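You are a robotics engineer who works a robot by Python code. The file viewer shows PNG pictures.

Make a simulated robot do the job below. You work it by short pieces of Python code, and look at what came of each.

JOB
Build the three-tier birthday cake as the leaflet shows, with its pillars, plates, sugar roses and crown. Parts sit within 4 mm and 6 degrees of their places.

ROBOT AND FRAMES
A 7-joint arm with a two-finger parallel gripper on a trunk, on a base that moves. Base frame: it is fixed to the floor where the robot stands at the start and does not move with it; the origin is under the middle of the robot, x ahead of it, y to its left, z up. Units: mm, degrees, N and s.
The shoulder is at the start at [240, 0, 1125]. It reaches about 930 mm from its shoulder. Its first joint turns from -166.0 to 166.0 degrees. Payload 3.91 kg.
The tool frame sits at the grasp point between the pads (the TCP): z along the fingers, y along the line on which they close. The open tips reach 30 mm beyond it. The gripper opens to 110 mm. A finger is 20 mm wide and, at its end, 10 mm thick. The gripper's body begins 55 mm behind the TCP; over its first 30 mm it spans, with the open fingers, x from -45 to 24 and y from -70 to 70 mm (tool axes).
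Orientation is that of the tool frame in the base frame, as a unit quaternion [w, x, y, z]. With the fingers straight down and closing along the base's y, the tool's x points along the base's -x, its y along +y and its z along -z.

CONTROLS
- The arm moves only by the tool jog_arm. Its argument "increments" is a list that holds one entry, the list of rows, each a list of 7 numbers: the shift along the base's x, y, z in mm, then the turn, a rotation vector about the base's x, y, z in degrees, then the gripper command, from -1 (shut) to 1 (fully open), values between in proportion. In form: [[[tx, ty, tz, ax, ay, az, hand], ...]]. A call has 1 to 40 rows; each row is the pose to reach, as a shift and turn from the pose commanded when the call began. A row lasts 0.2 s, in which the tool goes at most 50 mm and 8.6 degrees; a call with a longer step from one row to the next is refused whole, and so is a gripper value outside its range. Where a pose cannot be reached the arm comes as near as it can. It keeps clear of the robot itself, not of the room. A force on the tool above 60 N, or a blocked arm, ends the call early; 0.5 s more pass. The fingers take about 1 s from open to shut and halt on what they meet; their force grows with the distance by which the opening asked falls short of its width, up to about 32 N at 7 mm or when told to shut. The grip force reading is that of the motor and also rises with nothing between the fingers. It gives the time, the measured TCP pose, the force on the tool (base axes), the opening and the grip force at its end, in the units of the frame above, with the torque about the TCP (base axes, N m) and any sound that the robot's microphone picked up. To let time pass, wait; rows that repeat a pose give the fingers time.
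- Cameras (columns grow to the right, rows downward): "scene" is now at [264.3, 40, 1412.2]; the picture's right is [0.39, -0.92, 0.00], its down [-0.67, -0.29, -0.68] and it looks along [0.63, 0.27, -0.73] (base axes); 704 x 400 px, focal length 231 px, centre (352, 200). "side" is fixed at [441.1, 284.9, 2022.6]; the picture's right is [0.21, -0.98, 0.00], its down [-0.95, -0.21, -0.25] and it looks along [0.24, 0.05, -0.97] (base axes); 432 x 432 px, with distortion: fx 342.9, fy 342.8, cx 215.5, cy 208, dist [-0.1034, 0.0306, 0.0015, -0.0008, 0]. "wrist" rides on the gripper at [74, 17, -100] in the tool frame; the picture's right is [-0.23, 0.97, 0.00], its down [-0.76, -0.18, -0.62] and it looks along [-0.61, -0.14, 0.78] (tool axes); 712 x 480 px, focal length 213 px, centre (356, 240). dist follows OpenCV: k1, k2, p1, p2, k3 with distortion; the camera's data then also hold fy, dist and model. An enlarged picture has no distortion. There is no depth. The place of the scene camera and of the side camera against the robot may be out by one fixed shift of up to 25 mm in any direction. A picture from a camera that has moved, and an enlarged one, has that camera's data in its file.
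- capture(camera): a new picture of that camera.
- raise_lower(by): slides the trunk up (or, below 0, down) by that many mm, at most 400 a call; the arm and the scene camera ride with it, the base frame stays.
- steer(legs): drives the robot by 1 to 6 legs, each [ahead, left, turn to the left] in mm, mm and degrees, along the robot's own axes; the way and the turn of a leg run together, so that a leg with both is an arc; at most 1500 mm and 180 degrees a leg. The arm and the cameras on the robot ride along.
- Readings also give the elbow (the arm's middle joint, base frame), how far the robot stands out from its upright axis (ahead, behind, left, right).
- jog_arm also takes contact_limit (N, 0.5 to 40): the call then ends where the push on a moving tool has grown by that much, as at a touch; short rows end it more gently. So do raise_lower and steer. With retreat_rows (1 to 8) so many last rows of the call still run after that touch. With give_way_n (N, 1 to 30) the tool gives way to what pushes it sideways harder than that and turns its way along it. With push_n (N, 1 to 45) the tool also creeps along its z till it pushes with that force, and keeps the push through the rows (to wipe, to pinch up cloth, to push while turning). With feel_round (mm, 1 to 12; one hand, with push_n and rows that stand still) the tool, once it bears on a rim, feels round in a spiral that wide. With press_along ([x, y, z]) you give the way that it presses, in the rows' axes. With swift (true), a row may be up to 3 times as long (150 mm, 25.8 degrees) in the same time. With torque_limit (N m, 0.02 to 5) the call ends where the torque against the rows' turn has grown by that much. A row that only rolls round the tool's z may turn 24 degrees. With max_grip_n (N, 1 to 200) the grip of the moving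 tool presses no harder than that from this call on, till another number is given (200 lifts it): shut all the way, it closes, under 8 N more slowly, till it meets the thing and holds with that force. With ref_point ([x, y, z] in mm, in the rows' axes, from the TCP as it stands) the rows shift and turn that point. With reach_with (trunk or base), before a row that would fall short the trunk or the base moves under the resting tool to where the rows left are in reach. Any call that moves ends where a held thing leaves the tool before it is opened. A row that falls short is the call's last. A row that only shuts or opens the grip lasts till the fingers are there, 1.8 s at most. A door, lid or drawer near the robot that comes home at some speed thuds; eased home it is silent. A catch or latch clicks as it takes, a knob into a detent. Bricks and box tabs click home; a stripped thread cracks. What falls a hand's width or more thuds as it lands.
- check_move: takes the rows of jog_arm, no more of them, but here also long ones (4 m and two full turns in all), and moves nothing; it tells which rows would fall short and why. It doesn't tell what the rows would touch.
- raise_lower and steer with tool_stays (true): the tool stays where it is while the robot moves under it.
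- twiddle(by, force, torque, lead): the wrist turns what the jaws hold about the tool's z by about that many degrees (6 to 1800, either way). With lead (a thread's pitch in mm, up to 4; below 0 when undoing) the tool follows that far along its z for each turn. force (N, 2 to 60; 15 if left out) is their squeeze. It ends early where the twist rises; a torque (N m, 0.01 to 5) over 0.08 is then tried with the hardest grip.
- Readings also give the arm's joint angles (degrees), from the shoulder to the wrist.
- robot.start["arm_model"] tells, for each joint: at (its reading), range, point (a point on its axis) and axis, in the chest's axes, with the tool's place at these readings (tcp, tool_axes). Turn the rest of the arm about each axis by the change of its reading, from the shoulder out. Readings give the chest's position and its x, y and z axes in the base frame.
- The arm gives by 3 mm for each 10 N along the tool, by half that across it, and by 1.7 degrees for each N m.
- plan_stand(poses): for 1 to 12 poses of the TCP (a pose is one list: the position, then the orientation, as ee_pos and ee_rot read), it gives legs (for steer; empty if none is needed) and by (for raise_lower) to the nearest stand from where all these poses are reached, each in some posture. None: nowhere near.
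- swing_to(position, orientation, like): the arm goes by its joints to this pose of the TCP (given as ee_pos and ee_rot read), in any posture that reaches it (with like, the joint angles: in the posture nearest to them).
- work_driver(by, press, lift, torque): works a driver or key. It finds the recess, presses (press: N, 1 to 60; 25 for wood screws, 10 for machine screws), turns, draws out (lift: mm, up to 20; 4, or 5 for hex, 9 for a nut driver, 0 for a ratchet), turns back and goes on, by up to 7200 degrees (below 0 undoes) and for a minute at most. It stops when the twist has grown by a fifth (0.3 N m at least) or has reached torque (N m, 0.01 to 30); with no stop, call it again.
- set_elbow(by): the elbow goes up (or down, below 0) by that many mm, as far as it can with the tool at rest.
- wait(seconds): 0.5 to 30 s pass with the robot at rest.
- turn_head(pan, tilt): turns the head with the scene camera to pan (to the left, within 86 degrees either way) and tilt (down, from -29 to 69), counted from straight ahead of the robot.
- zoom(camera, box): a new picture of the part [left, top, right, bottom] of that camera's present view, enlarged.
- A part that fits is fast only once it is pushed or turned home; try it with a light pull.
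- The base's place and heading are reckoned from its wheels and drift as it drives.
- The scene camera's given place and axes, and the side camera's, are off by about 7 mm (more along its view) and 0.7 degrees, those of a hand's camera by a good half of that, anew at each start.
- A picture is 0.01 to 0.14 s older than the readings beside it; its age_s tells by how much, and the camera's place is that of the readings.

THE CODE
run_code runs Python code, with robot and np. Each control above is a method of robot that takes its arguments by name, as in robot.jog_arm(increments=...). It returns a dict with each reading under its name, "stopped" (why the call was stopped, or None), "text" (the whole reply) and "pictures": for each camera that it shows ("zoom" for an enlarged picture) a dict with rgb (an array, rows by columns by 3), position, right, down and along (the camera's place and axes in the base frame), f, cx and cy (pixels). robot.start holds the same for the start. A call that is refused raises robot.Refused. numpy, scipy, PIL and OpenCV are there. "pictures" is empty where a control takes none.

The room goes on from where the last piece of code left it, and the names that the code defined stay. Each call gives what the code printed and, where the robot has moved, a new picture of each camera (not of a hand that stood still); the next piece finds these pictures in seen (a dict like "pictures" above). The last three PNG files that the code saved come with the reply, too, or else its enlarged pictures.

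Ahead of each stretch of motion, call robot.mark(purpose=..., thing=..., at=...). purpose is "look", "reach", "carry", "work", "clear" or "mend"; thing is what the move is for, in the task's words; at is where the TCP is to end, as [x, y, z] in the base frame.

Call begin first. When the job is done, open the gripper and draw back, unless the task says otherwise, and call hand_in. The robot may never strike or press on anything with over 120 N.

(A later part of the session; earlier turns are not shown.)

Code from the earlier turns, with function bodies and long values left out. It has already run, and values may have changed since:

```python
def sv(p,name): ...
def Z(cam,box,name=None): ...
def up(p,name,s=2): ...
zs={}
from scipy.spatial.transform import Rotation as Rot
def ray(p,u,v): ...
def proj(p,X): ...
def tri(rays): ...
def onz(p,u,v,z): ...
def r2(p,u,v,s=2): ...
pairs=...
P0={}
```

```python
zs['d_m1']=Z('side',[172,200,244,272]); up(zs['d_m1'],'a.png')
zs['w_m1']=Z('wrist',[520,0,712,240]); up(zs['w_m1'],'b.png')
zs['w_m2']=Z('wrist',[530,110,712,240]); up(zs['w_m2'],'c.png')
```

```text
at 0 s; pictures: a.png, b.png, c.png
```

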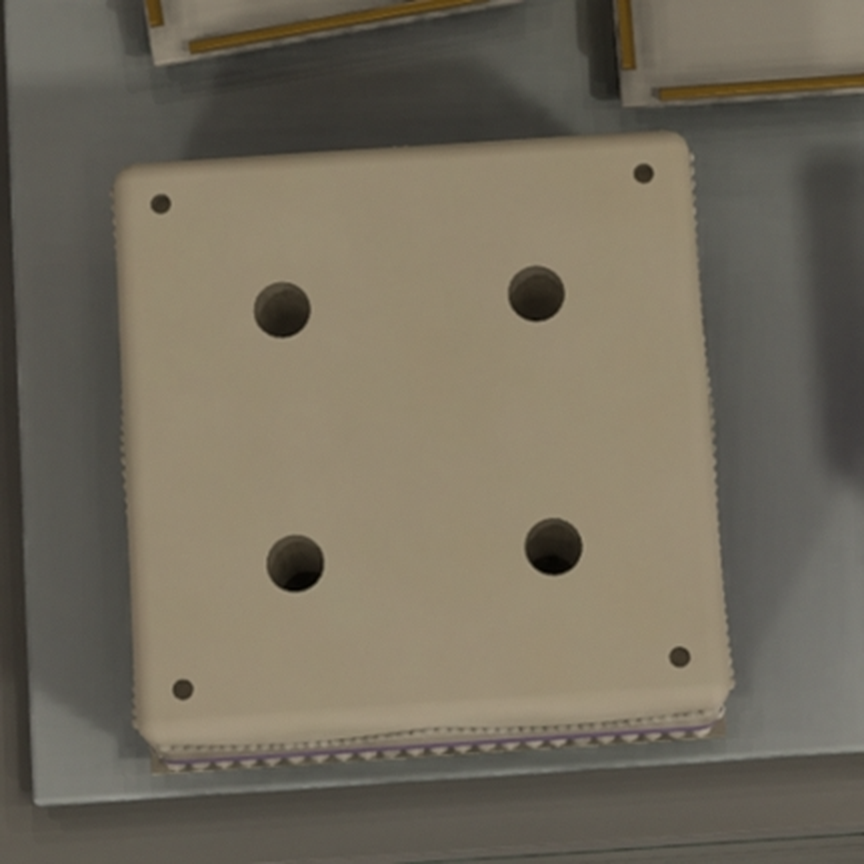

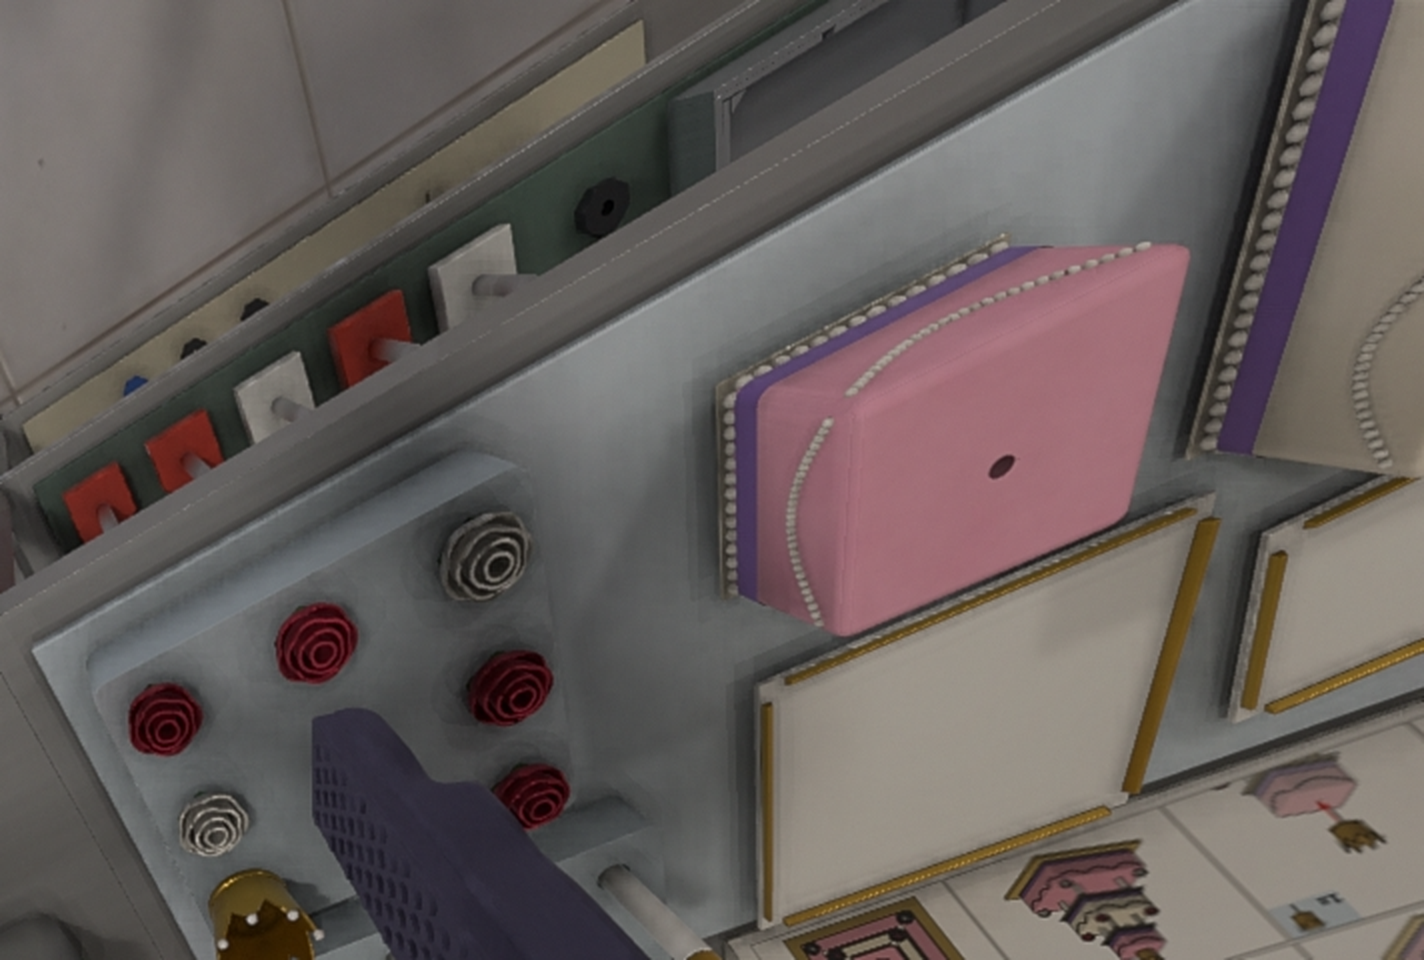

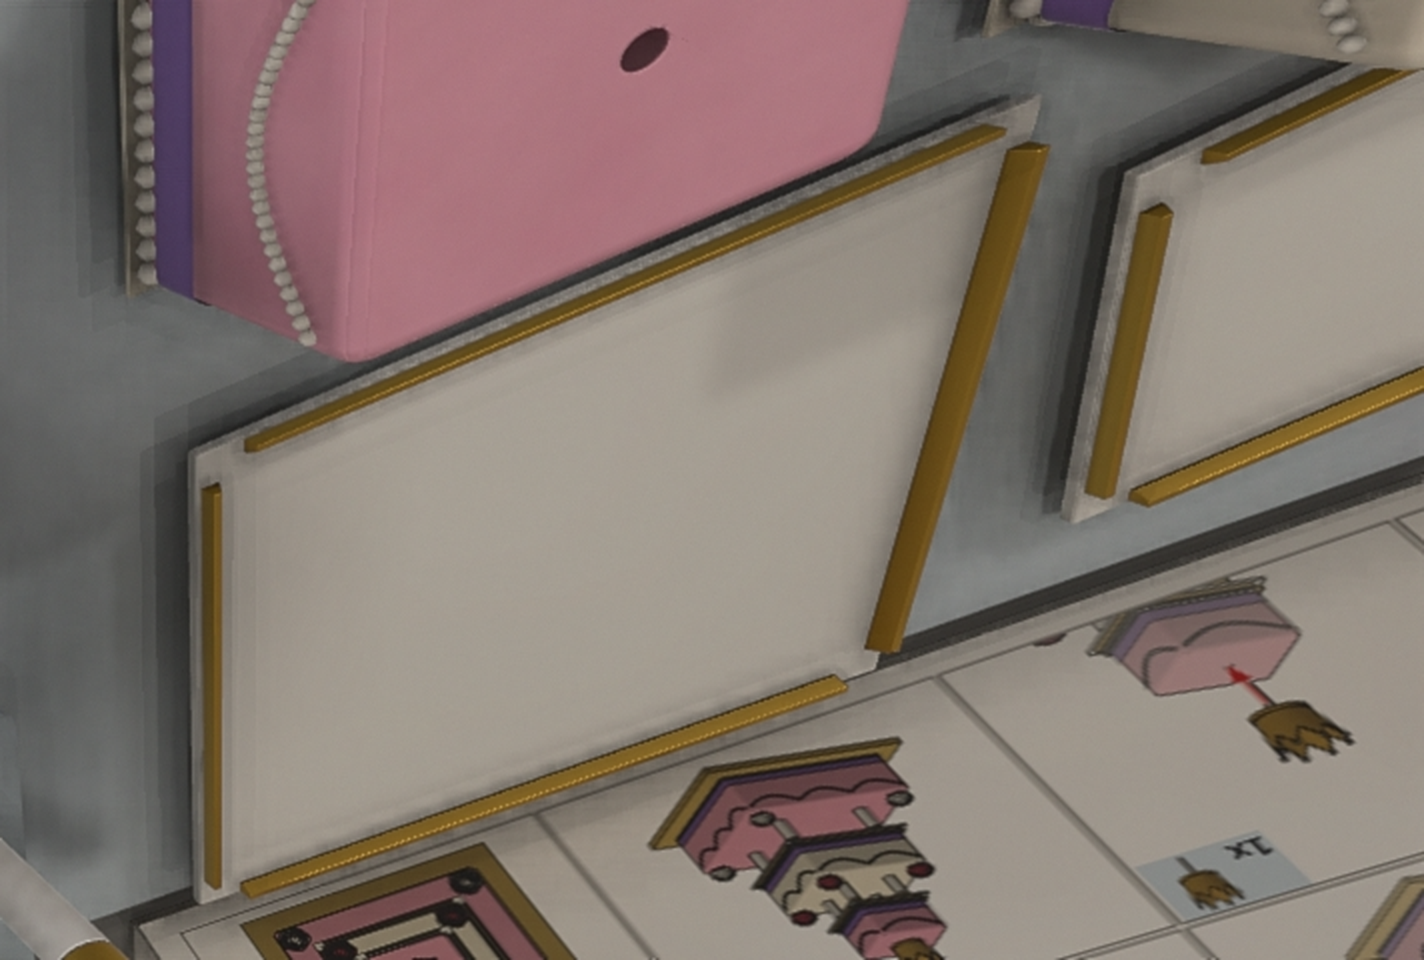

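```python
def T(*a):
    X,e=tri([r2(zs[k],u,v) for k,u,v in a]); print(X,np.round(e,1)); return X
print('mid card NL,NR'); a=T(('s_m1',217,555),('d_m1',153,772)); b=T(('s_m1',1097,652),('d_m1',725,735)); print(np.linalg.norm(a-b))
print('tray NL'); T(('s_m1',48,603),('d_m1',34,803))
print('top card'); a=T(('s_m2',376,635),('d_mid',581,690)); b=T(('s_m2',926,692),('d_mid',778,679));print(np.linalg.norm(a-b))
print('BP corners'); 
T(('s_m3',669,156),('d_mid',346,87)); T(('s_m3',1286,204),('d_mid',677,65))
T(('w_m2',880,668),('d_mid',346,87)); T(('w_m2',199,902),('d_mid',677,65)); T(('w_m2',197,457),('d_mid',713,383)); T(('w_m2',1040,97),('d_mid',371,406))
print('SP'); T(('w_m2',1133,177),('d_mid',315,346)); T(('w_m2',1072,521),('d_mid',277,146));
print('Th'); T(('w_m2',645,49),('d_mid',692.5,564.5));T(('w_m2',645,49),('s_m2',695.5,197.5))
zs['s_l9']=Z('scene',[284,143,306,160]); up(zs['s_l9'],'a.png')
zs['s_l8']=Z('scene',[364,119,390,141]); up(zs['s_l8'],'b.png')
zs['s_l5']=Z('scene',[284,112,310,134]); up(zs['s_l5'],'c.png')
```

```text
mid card NL,NR
[521.26 408.48 859.5 ] [0.1 0.1]
[566.76 252.32 856.03] [1.3 1.3]
162.68907882738773
tray NL
[506.82 440.95 844.56] [0.3 0.3]
top card
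[620.91 185.73 852.94] [2.1 2.1]
[646.77  90.46 854.88] [2.4 2.4]
98.73241473756964
BP corners
[908.49 366.96 858.92] [2.2 2.2]
[958.65 196.92 857.49] [2.6 2.6]
[898.19 370.29 864.75] [6.5 6.5]
[951.46 201.81 859.62] [5. 5.]
[782.25 152.7  859.27] [5.8 5.8]
[730.36 320.82 863.15] [7.4 7.4]
SP
[756.13 355.51 862.54] [6.8 6.8]
[858.21 398.65 863.22] [6.9 6.9]
Th
[669.93 154.85 932.85] [6.8 6.8]
[659.58 142.52 948.22] [3. 3.]
at 0 s; pictures: a.png, b.png, c.png
```

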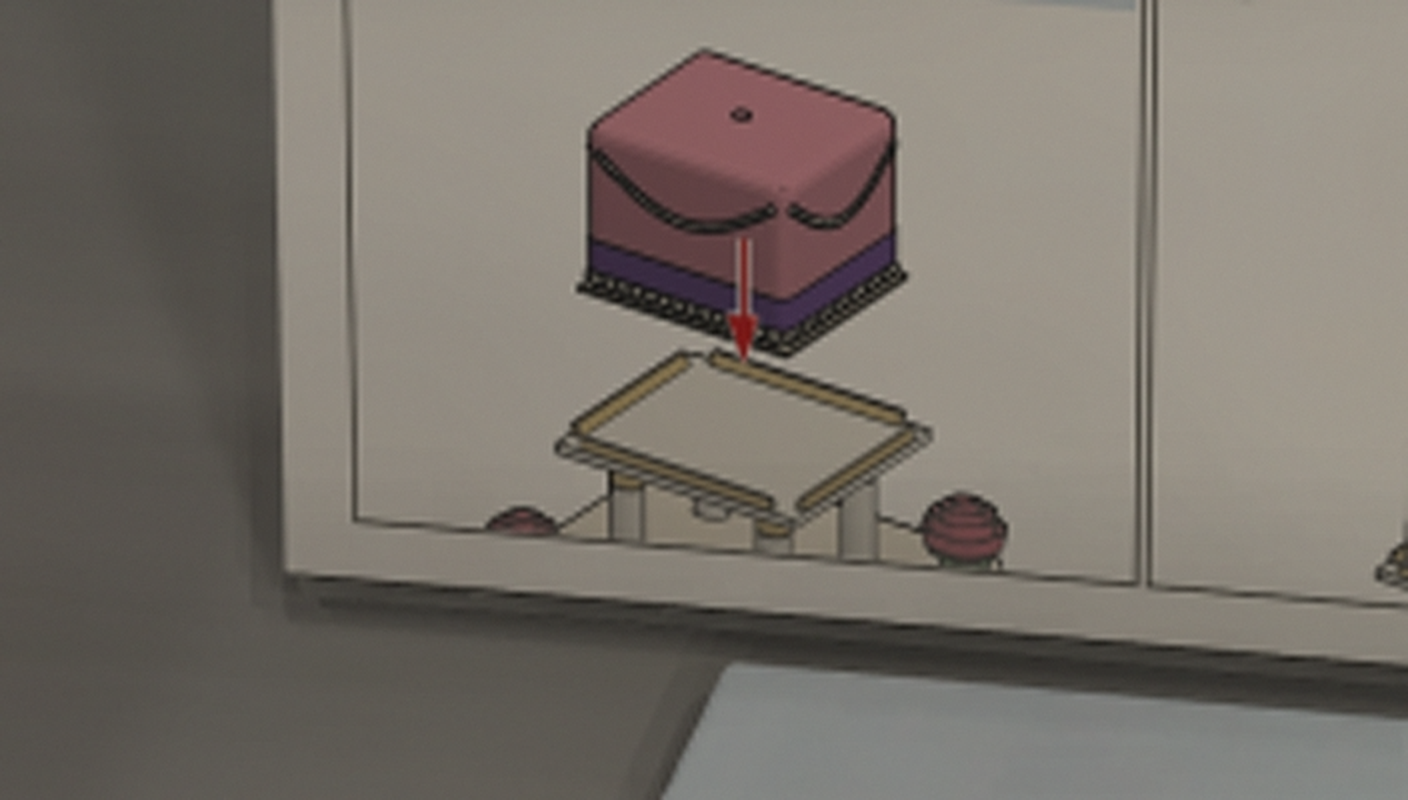

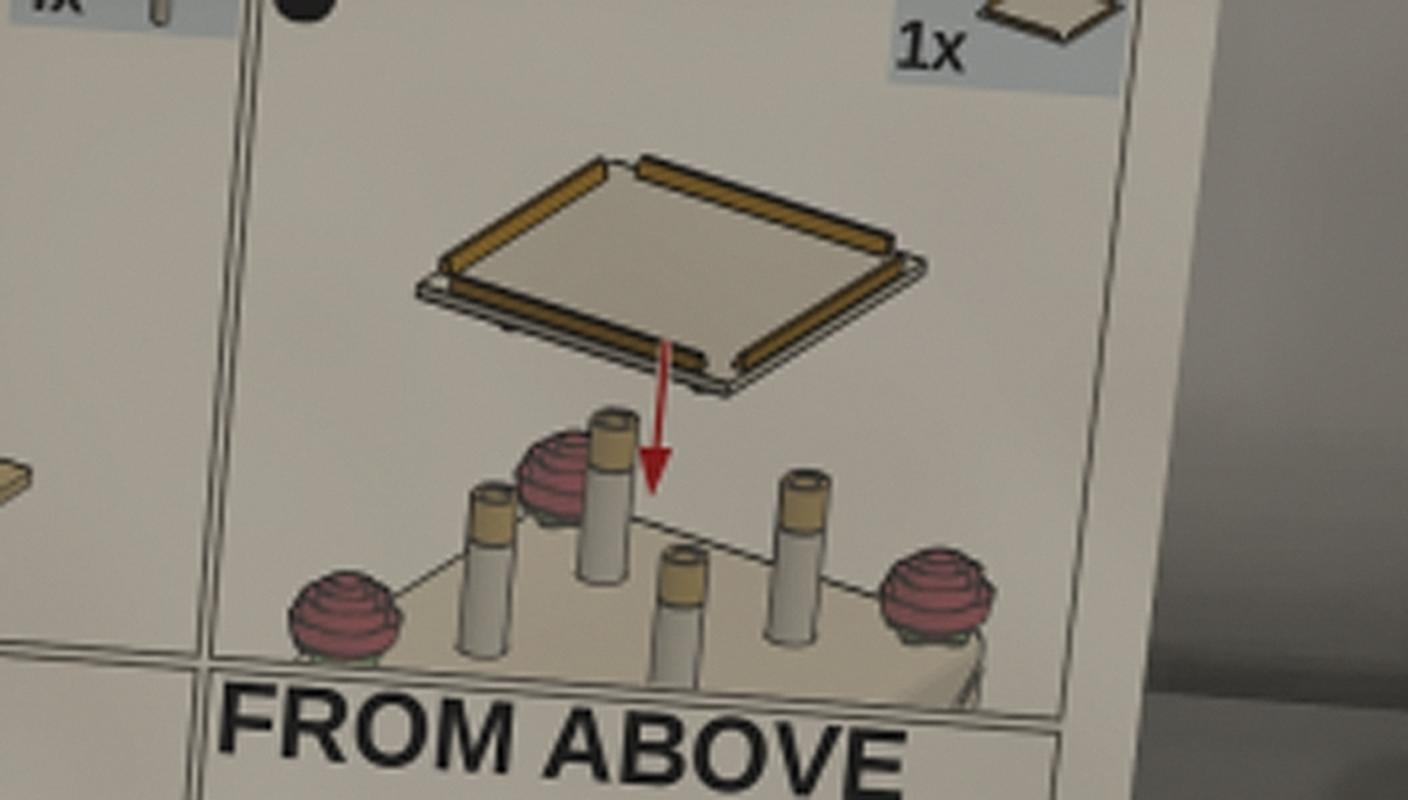

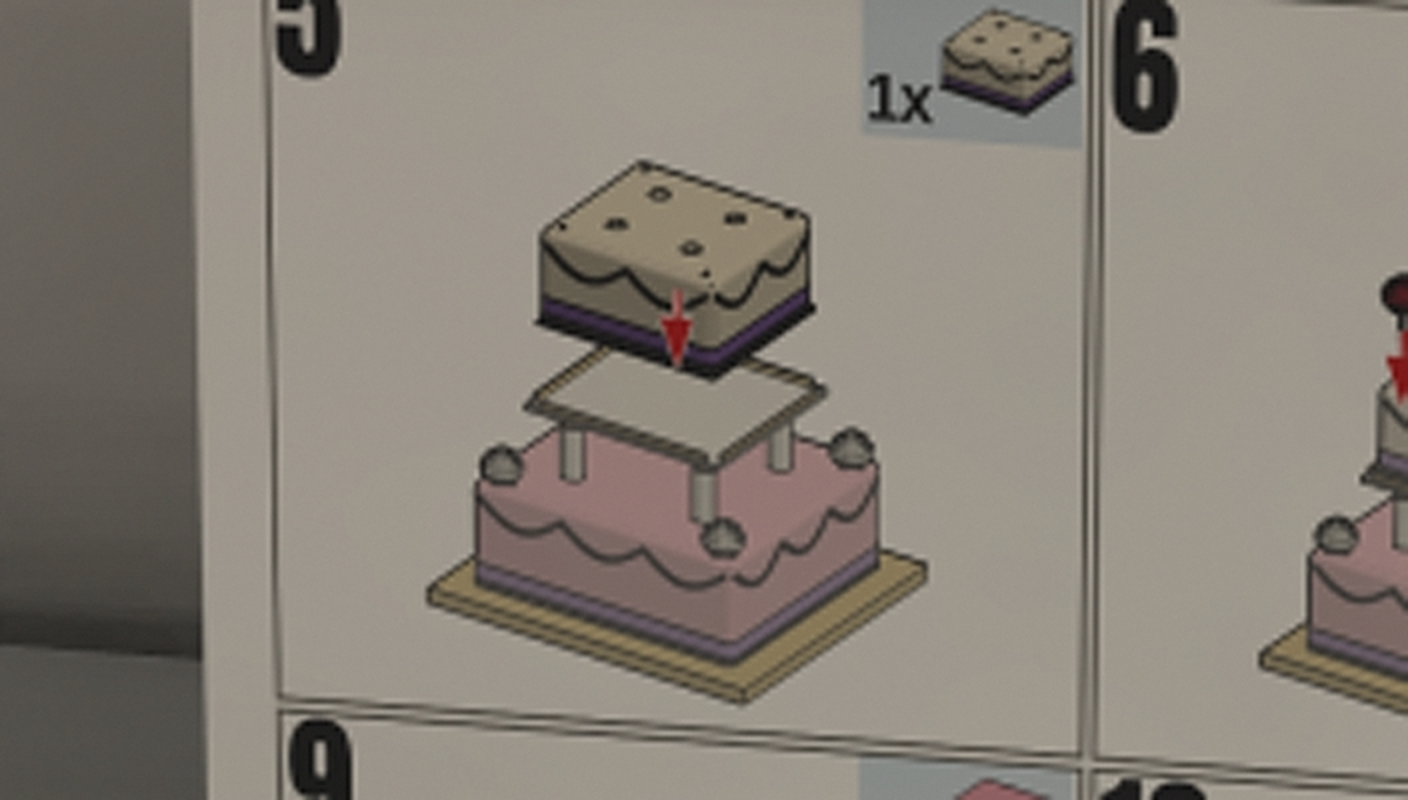

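```python
zs['d_rob']=Z('side',[170,240,432,432]); up(zs['d_rob'],'a.png')
zs['s_edge']=Z('scene',[120,200,520,400]); up(zs['s_edge'],'b.png')
zs['d_edge']=Z('side',[40,180,240,380]); up(zs['d_edge'],'c.png')
```

```text
at 0 s; pictures: a.png, b.png, c.png
```

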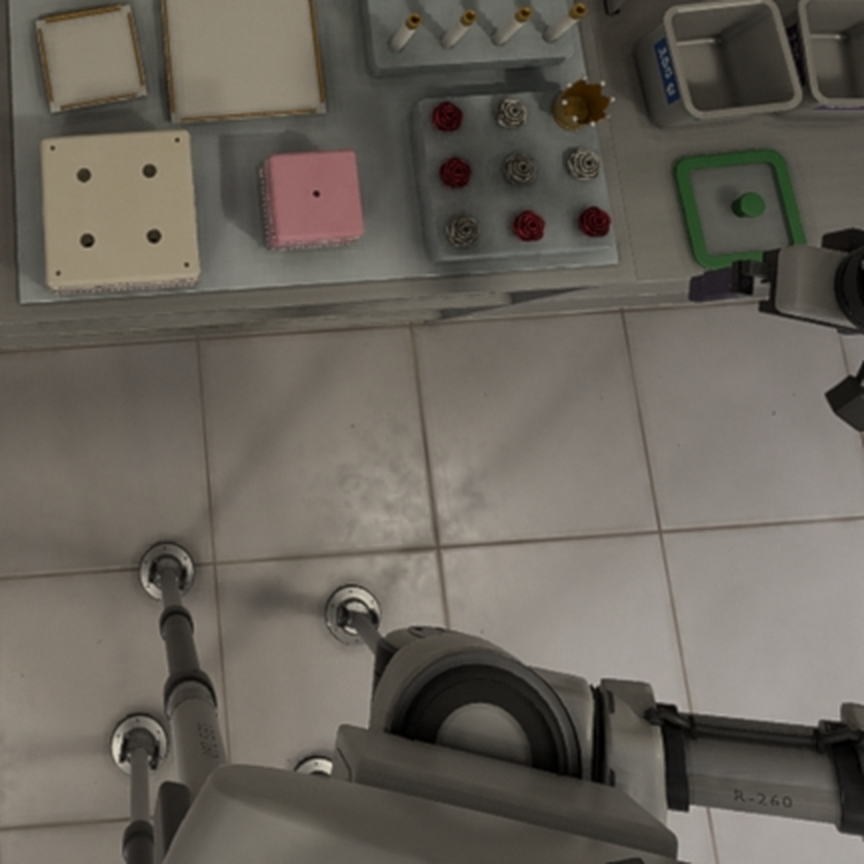

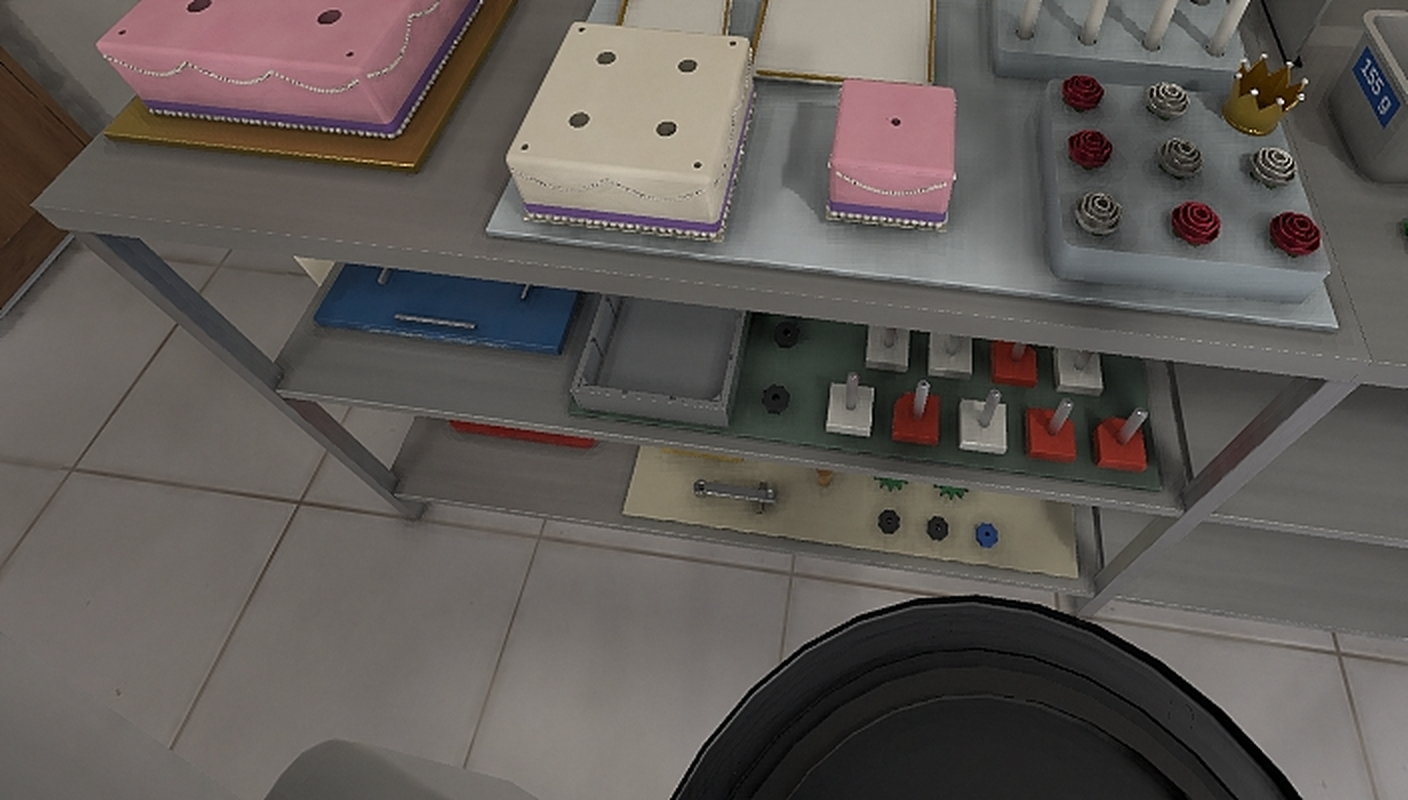

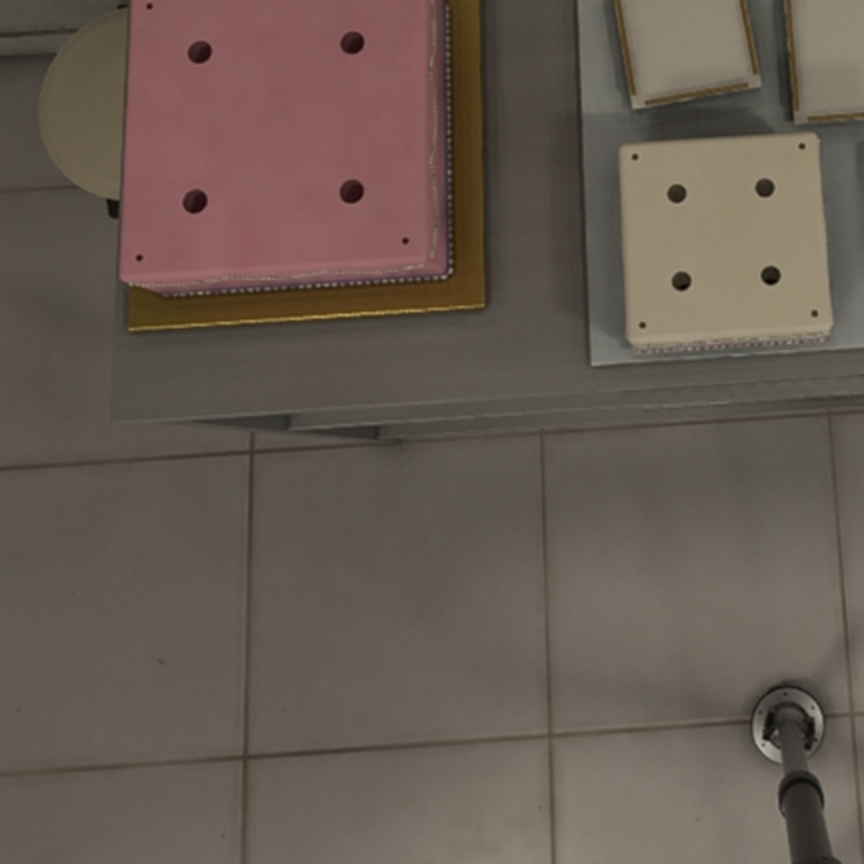

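```python
TH=np.radians(16.0); U=np.array([np.cos(TH),np.sin(TH),0]); V=np.array([-np.sin(TH),np.cos(TH),0]); K=np.array([0,0,1.])
def uv(X): X=np.array(X,float); return np.array([X@U,X@V,X[2]])
def xyz(u,v,z): return U*u+V*v+K*z
def o2(k,u,v,z): return onz(zs[k],(u+.5)/2-.5,(v+.5)/2-.5,z)
print('corner',uv(T(('s_edge',33,206),('d_edge',110,420))))
print('edge',uv(o2('s_edge',1368,362,839)),uv(o2('s_edge',600,268,839)))
for f in [(166,570),(353,613),(138,742)]: print('foot',o2('d_rob',*f,10))
for k in P0: print(k,uv(P0[k]))
zs['s_leaf']=Z('scene',[275,65,405,170]); zs['d_leaf']=Z('side',[135,72,285,170])
def T1(*a):
    X,e=tri([ray(zs[k],u,v) for k,u,v in a]); print(uv(X),np.round(e,1)); return X
print('leaflet'); T1(('s_leaf',124,30),('d_leaf',15,113));T1(('s_leaf',571,55),('d_leaf',407,91));T1(('s_leaf',131,354),('d_leaf',58,336))
def Rdown(yaw):  # yaw: direction (deg) of the tool's -x in the base frame
    return Rot.from_euler('z',yaw,degrees=True)*Rot.from_quat([0,1,0,0])
def q(R): x=R.as_quat(); return [float(x[3]),float(x[0]),float(x[1]),float(x[2])]
def pose(p,R): return [float(x) for x in p]+q(R)
ps=[pose(P0['L4']+[0,0,100],Rdown(16)),pose(P0['L4'],Rdown(16)),pose(P0['r33'],Rdown(16)),pose(P0['B_rFL']+[0,0,30],Rdown(16)),pose(P0['B_rNL']+[0,0,30],Rdown(16)),pose([633,717,1280],Rdown(16))]
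r=robot.plan_stand(poses=ps); print(r['text'])
```

```text
[378.45 815.24 840.75] [1.4 1.4]
corner [588.5  679.34 840.75]
edge [ 580.69 -406.    839.  ] [588.67 181.66 839.  ]
foot [152.89 186.22  10.  ]
foot [ 153.9  -149.16   10.  ]
foot [-124.58  176.17   10.  ]
B_rFL [908.2  616.96 941.89]
B_rFR [908.99 412.9  939.73]
B_rNL [703.38 616.61 942.76]
B_rNR [704.08 413.3  939.53]
B_pFL [866.71 575.44 942.05]
B_pFR [867.17 454.12 940.53]
B_pNL [745.07 575.42 941.88]
B_pNR [745.39 454.53 940.26]
board_NL [660.49 661.34 853.27]
board_NR [661.96 369.79 849.07]
board_FR [953.76 368.86 851.55]
M_rFL [759.69 232.92 937.25]
M_rFR [760.04 100.54 935.67]
M_rNL [627.91 233.58 936.14]
M_rNR [628.32 101.15 933.7 ]
M_pFL [728.44 201.58 936.48]
M_pFR [728.46 132.26 935.8 ]
M_pNL [659.38 201.89 936.14]
M_pNR [659.61 132.66 934.7 ]
T_h [694.47 -42.16 927.68]
tray_FL [983.52 283.8  844.92]
tray_NL [610.36 284.79 842.17]
BP_FL [974.38 102.48 858.94]
BP_FR [975.96 -75.21 857.18]
SP_FR [943.72 141.04 858.77]
SP_FL [929.87 252.06 860.39]
L1 [ 942.21 -159.37  987.25]
L2 [ 942.31 -218.46  986.65]
L3 [ 942.32 -277.76  986.19]
L4 [ 941.44 -336.84  986.44]
S1 [ 866.   -159.28  968.32]
S2 [ 865.73 -218.25  968.17]
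S3 [ 865.43 -277.34  968.12]
S4 [ 865.14 -336.28  968.12]
r11 [ 775.32 -201.    908.28]
r12 [ 774.4  -272.21  909.48]
r21 [ 712.55 -201.34  907.2 ]
r22 [ 712.04 -272.29  908.58]
r23 [ 711.33 -343.32  910.53]
r31 [ 649.65 -201.23  907.49]
r32 [ 649.05 -272.56  908.54]
r33 [ 648.23 -343.06  910.92]
leaflet
[1144.82  341.51 1112.02] [2.6 2.6]
[1147.89  -84.78 1106.27] [3.4 3.4]
[999.81 347.21 836.56] [1.4 1.4]
legs: None
by: None
at 0 s; pictures: scene, wrist, side, 028_zoom.png, 029_zoom.png
```

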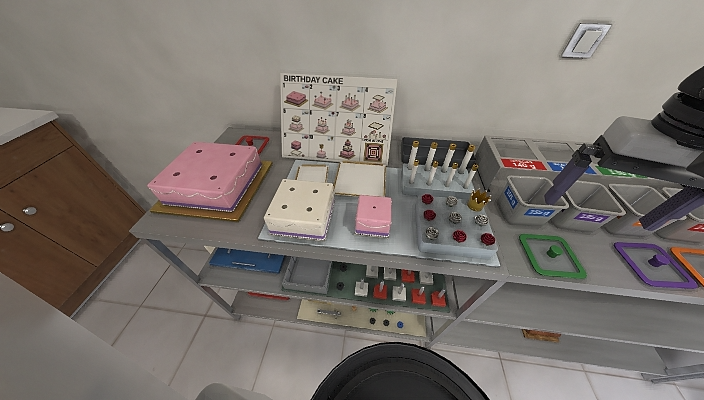

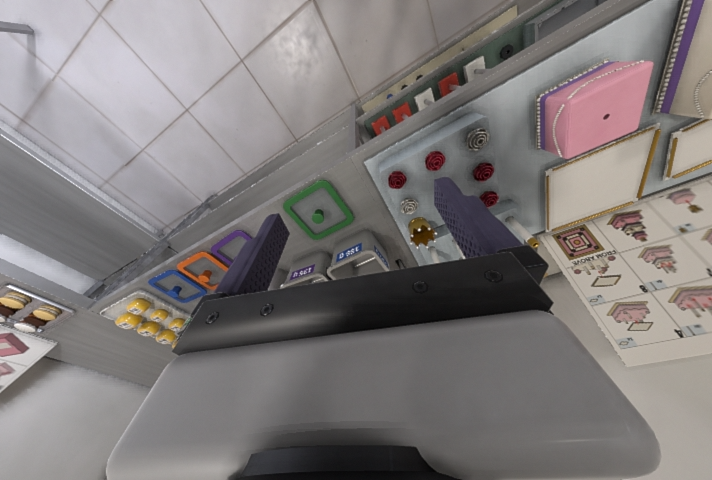

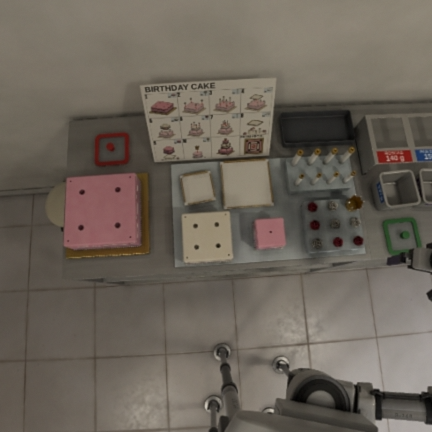

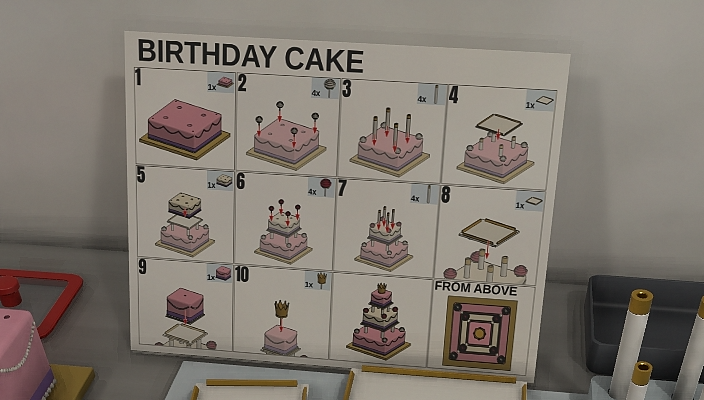

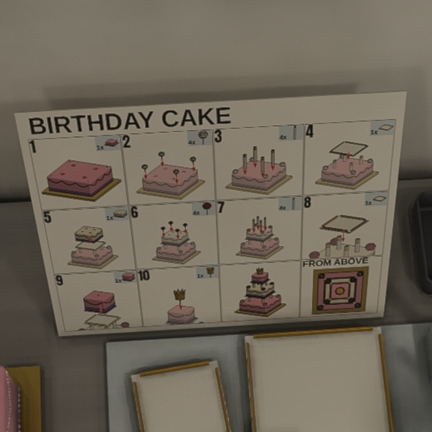

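```python
AM=robot.start['arm_model']
Jat=np.array(AM['at']);Jr=np.array(AM['range']);Jp=np.array(AM['point']);Ja=np.array(AM['axis']);Ja/=np.linalg.norm(Ja,axis=1)[:,None]
Rt0=Rot.from_matrix(np.array(AM['tool_axes']).T).as_matrix(); tcp0=np.array(AM['tcp'])
def rodr(a,t):
    Kx=np.array([[0,-a[2],a[1]],[a[2],0,-a[0]],[-a[1],a[0],0]]);return np.eye(3)+np.sin(t)*Kx+(1-np.cos(t))*Kx@Kx
def fk(j,full=False):
    R=np.eye(3);t=np.zeros(3);pts=[];axs=[]
    for i in range(7):
        pts.append(R@Jp[i]+t);axs.append(R@Ja[i])
        Ri=rodr(Ja[i],np.radians(j[i]-Jat[i]));ti=Jp[i]-Ri@Jp[i]
        t=R@ti+t;R=R@Ri
    if full: return R@tcp0+t,R@Rt0,np.array(pts),np.array(axs)
    return R@tcp0+t,R@Rt0
def ik(p,R,j0,it=80,margin=3):
    j=np.array(j0,float)
    for _ in range(it):
        x,Rx,pts,axs=fk(j,True)
        e=np.r_[p-x,200*Rot.from_matrix(R@Rx.T).as_rotvec()]
        if np.linalg.norm(e)<0.2: break
        J=np.vstack([np.cross(axs,x-pts).T,200*axs.T])
        d=J.T@np.linalg.solve(J@J.T+100*np.eye(6),e)
        d=np.degrees(d); m=np.abs(d).max()
        if m>15: d*=15/m
        j=np.clip(j+d,Jr[:,0]+margin,Jr[:,1]-margin)
    return j,np.linalg.norm(e)
def chest(bu,bv,hd,zc=1126):
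    Rc=Rot.from_euler('z',hd,degrees=True).as_matrix(); return xyz(bu,bv,0)+Rc@np.array([140,0,zc]),Rc
def ikw(p,R,ch,j0):
    c,Rc=ch; return ik(Rc.T@(np.array(p)-c),Rc.T@R.as_matrix(),j0)
for bu,bv,zc in [(215,130,1126),(215,130,1165)]:
  ch=chest(bu,bv,16,zc); print(bu,bv,zc)
  j=Jat.copy()
  for nm,p in [('r33',P0['r33']),('L4',P0['L4']),('L4up',P0['L4']+[0,0,80]),('mid',xyz(800,100,1100)),('BFL',P0['B_rFL']+[0,0,30]),('BFLup',P0['B_pFL']+[0,0,170]),('BNL',P0['B_rNL']+[0,0,30]),('crown',[633,717,1290])]:
    j,e=ikw(p,Rdown(16),ch,j); print(nm,j,round(e,1))
for sub in [ps[:3],ps[3:5],ps[5:],ps[:5],[ps[2],ps[3]],[ps[1],ps[3]]]:
    print(robot.plan_stand(poses=sub)['text'])
```

```text
215 130 1126
r33 [ 118.4    90.33  -91.73  101.34  -90.06   88.23 -169.  ] 98.0
L4 [  70.07   93.81  -85.17   52.46  -89.94   96.09 -169.  ] 99.3
L4up [  67.29   99.12  -80.36   46.54  -89.95  103.18 -169.  ] 108.2
mid [  70.36  101.51  -65.03  125.98  -65.52  102.56 -119.09] 0.0
BFL [ -18.88   99.23  -97.93   56.76  -77.95   88.5  -105.16] 0.1
BFLup [-11.27 111.23 -89.94  68.17 -70.19  97.78 -99.2 ] 0.0
BNL [-16.81 104.62 -96.58  92.54 -75.58  82.99 -72.38] 0.0
crown [ -6.61 121.   -74.72  67.43 -62.42 112.   -95.24] 21.8
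215 130 1165
r33 [ 117.73   91.59  -98.45  100.84  -90.08   81.39 -169.  ] 97.8
L4 [  70.63   91.55  -88.09   53.63  -89.92   92.41 -169.  ] 97.7
L4up [  68.94   96.38  -82.44   50.07  -89.95   99.82 -169.  ] 102.8
mid [  71.     98.93  -69.8   129.02  -70.11   99.63 -118.7 ] 0.0
BFL [ -18.52   94.99  -96.99   57.52  -82.03   86.8  -104.49] 0.1
BFLup [-10.17 106.75 -89.04  71.6  -74.34  96.09 -97.26] 0.0
BNL [-16.83  99.17 -96.91  93.1  -81.15  82.69 -71.2 ] 0.0
crown [ -3.68 121.   -76.09  74.28 -62.11 109.75 -93.22] 0.2
legs: [[225.0, -75.0, 0.0], [0.0, 0.0, 15.0]]
by: 0.0
legs: [[75.0, 450.0, 0.0]]
by: 0.0
legs: [[75.0, 450.0, 0.0]]
by: 0.0
legs: None
by: None
legs: [[150.0, 225.0, 0.0], [0.0, 0.0, 15.0]]
by: 0.0
legs: None
by: None
at 0 s; pictures: scene, wrist, side
```

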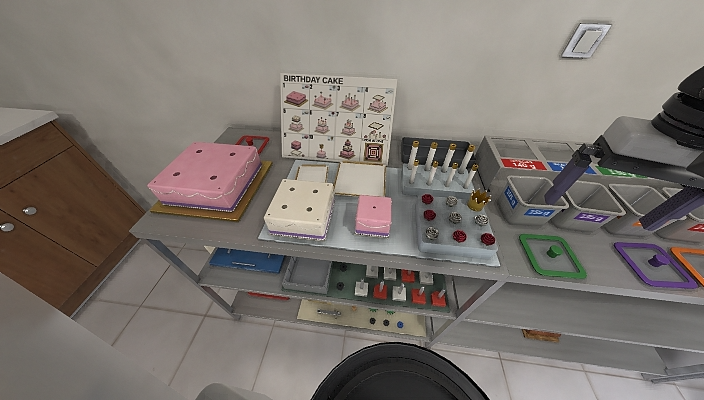

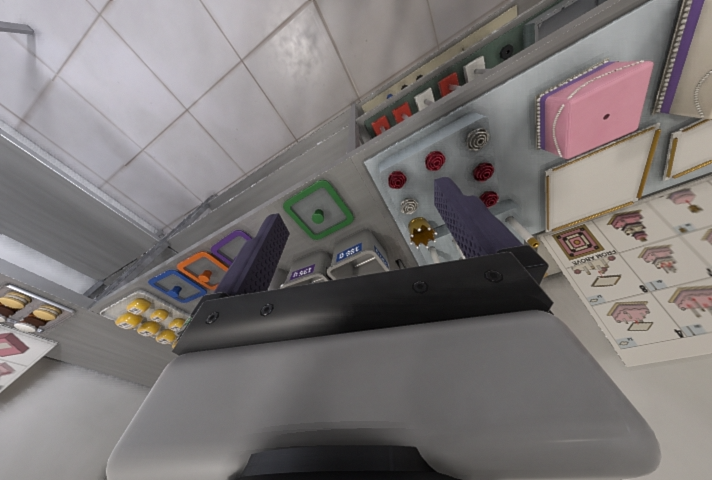

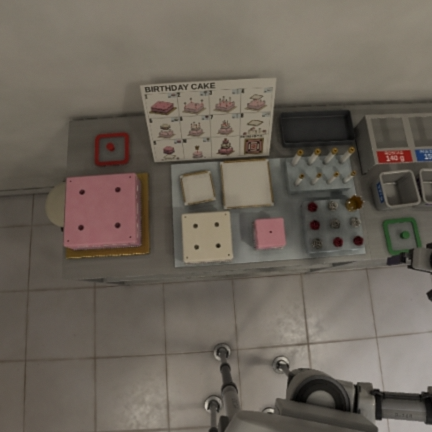

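```python
D=xyz(205,133,0); d=Rot.from_euler('z',-8,degrees=True).apply(D)/np.sinc(8/180)
print(d)
robot.mark(purpose='reach',thing='white sugar rose (stand between the parts and the cake)',at=[float(x) for x in xyz(806,-75,1189)])
r=robot.steer(legs=[[float(d[0]),float(d[1]),16.0]]); print(r['text'])
r=robot.turn_head(pan=0,tilt=52); print(r['text'])
last=r
```

```text
[185.1  160.76   0.  ]
clock: 2.2
ee_pos: [795.4, 147.9, 1187.9]
ee_rot: [0.0, -0.137, 0.991, 0.0]
wrist_force: [0.4, 0.1, 0.4]
wrist_torque: [-0.03, 0.03, -0.02]
opening: 110.1
finger_force: 0.0
joint angles: [85.9, 107.4, -61.6, 104.8, -64.3, 111.2, -151.8]
elbow: [534.9, -58.6, 1248.0]
trunk travel left (down, up): [-640.0, 42.0]
robot x, y, heading: [160.3, 183.1, 15.7]
stands out: [651.0, 340.0, 340.0, 407.0]
chest position: [294.1, 221.8, 1124.9]
chest axes: [[0.9629, 0.27, -0.0003], [-0.27, 0.9629, -0.0002], [0.0002, 0.0003, 1.0]]
head pan, tilt: [23.0, 46.9]
clock: 3.5
ee_pos: [795.5, 148.0, 1188.0]
ee_rot: [0.0, -0.137, 0.991, 0.0]
wrist_force: [-0.9, 0.2, -0.7]
wrist_torque: [0.0, 0.02, -0.03]
opening: 110.1
finger_force: 0.1
joint angles: [85.9, 107.4, -61.6, 104.8, -64.3, 111.2, -151.8]
elbow: [534.4, -59.3, 1249.7]
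trunk travel left (down, up): [-640.0, 42.0]
robot x, y, heading: [160.6, 183.4, 15.7]
stands out: [650.0, 340.0, 340.0, 407.0]
chest position: [294.2, 222.0, 1124.9]
chest axes: [[0.9628, 0.2701, 0.0], [-0.2701, 0.9628, 0.0], [0.0, 0.0, 1.0]]
head pan, tilt: [0.0, 51.9]
at 3 s; pictures: scene, wrist, side
```

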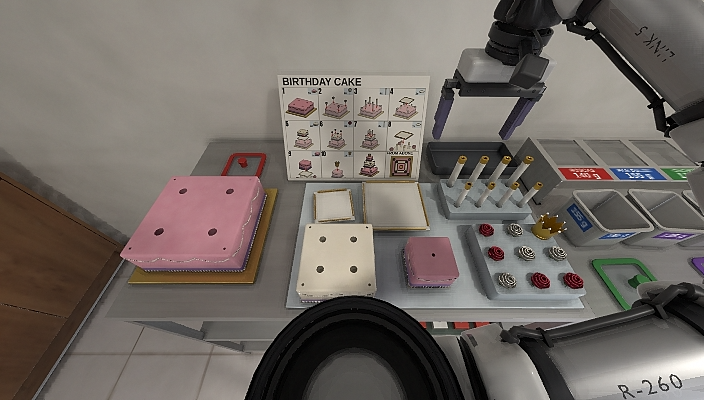

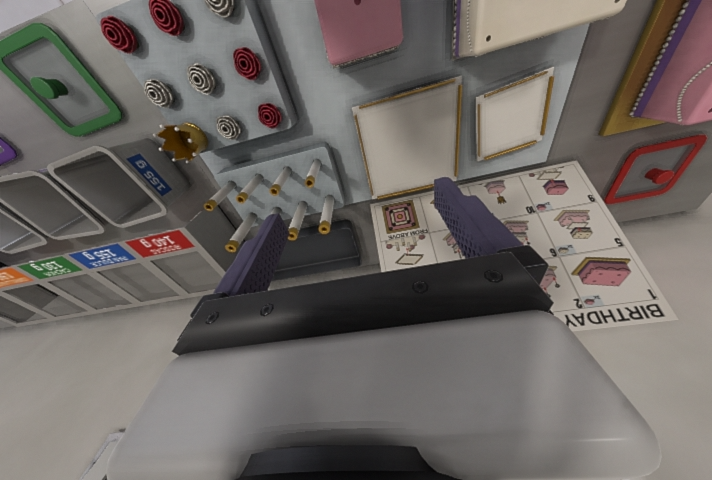

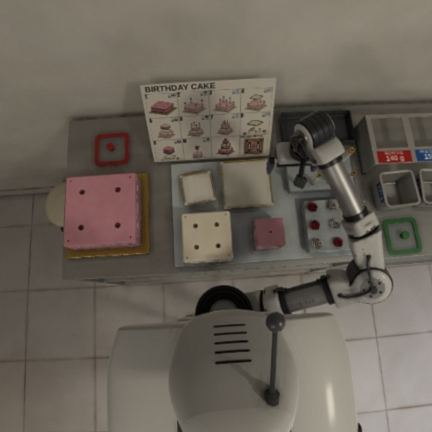

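```python
zs['w1_bp']=Z('wrist',[345,70,475,205]); up(zs['w1_bp'],'a.png')
zs['w1_sp']=Z('wrist',[450,55,570,170]); up(zs['w1_sp'],'b.png')
zs['w1_ro']=Z('wrist',[90,0,350,260]); up(zs['w1_ro'],'c.png')
for c,p in seen.items(): print(c,{k:v for k,v in p.items() if k!='rgb'})
print({k:v for k,v in zs['w1_ro'].items() if k!='rgb'})
print(repr(last['ee_pos']),repr(last['ee_rot']), seen['wrist']['right'].tolist(), seen['wrist']['position'].tolist())
```

```text
scene {'position': array([ 415.6,  256. , 1403.5]), 'right': array([ 0.27, -0.96,  0.  ]), 'down': array([-0.76, -0.21, -0.62]), 'along': array([ 0.59,  0.17, -0.79]), 'f': 231.2, 'cx': 352.0, 'cy': 200.0, 'age_s': 0.099}
wrist {'position': array([ 720.1,  143.3, 1288.4]), 'right': array([-0.04,  1.  , -0.  ]), 'down': array([0.78, 0.03, 0.62]), 'along': array([ 0.62,  0.03, -0.78]), 'f': 212.9, 'cx': 356.0, 'cy': 240.0, 'age_s': 0.095}
side {'position': array([ 441.1,  284.8, 2022.6]), 'right': array([ 0.21, -0.98,  0.  ]), 'down': array([-0.95, -0.21, -0.25]), 'along': array([ 0.24,  0.05, -0.97]), 'f': 342.9, 'cx': 215.5, 'cy': 208.0, 'fy': 342.8, 'dist': array([-0.1 ,  0.03,  0.  , -0.  ,  0.  ]), 'model': 'radial', 'age_s': 0.078}
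{'position': array([ 720.1,  143.3, 1288.4]), 'right': array([-0.04,  1.  , -0.  ]), 'down': array([0.78, 0.03, 0.62]), 'along': array([ 0.62,  0.03, -0.78]), 'f': 393.1, 'cx': 607.1, 'cy': 443.1, 'age_s': 0.095}
[795.5, 148.0, 1188.0] [0.0, -0.137, 0.991, 0.0] [-0.0443, 0.999, -0.0003] [720.1, 143.3, 1288.4]
at 3 s; pictures: a.png, b.png, c.png
```

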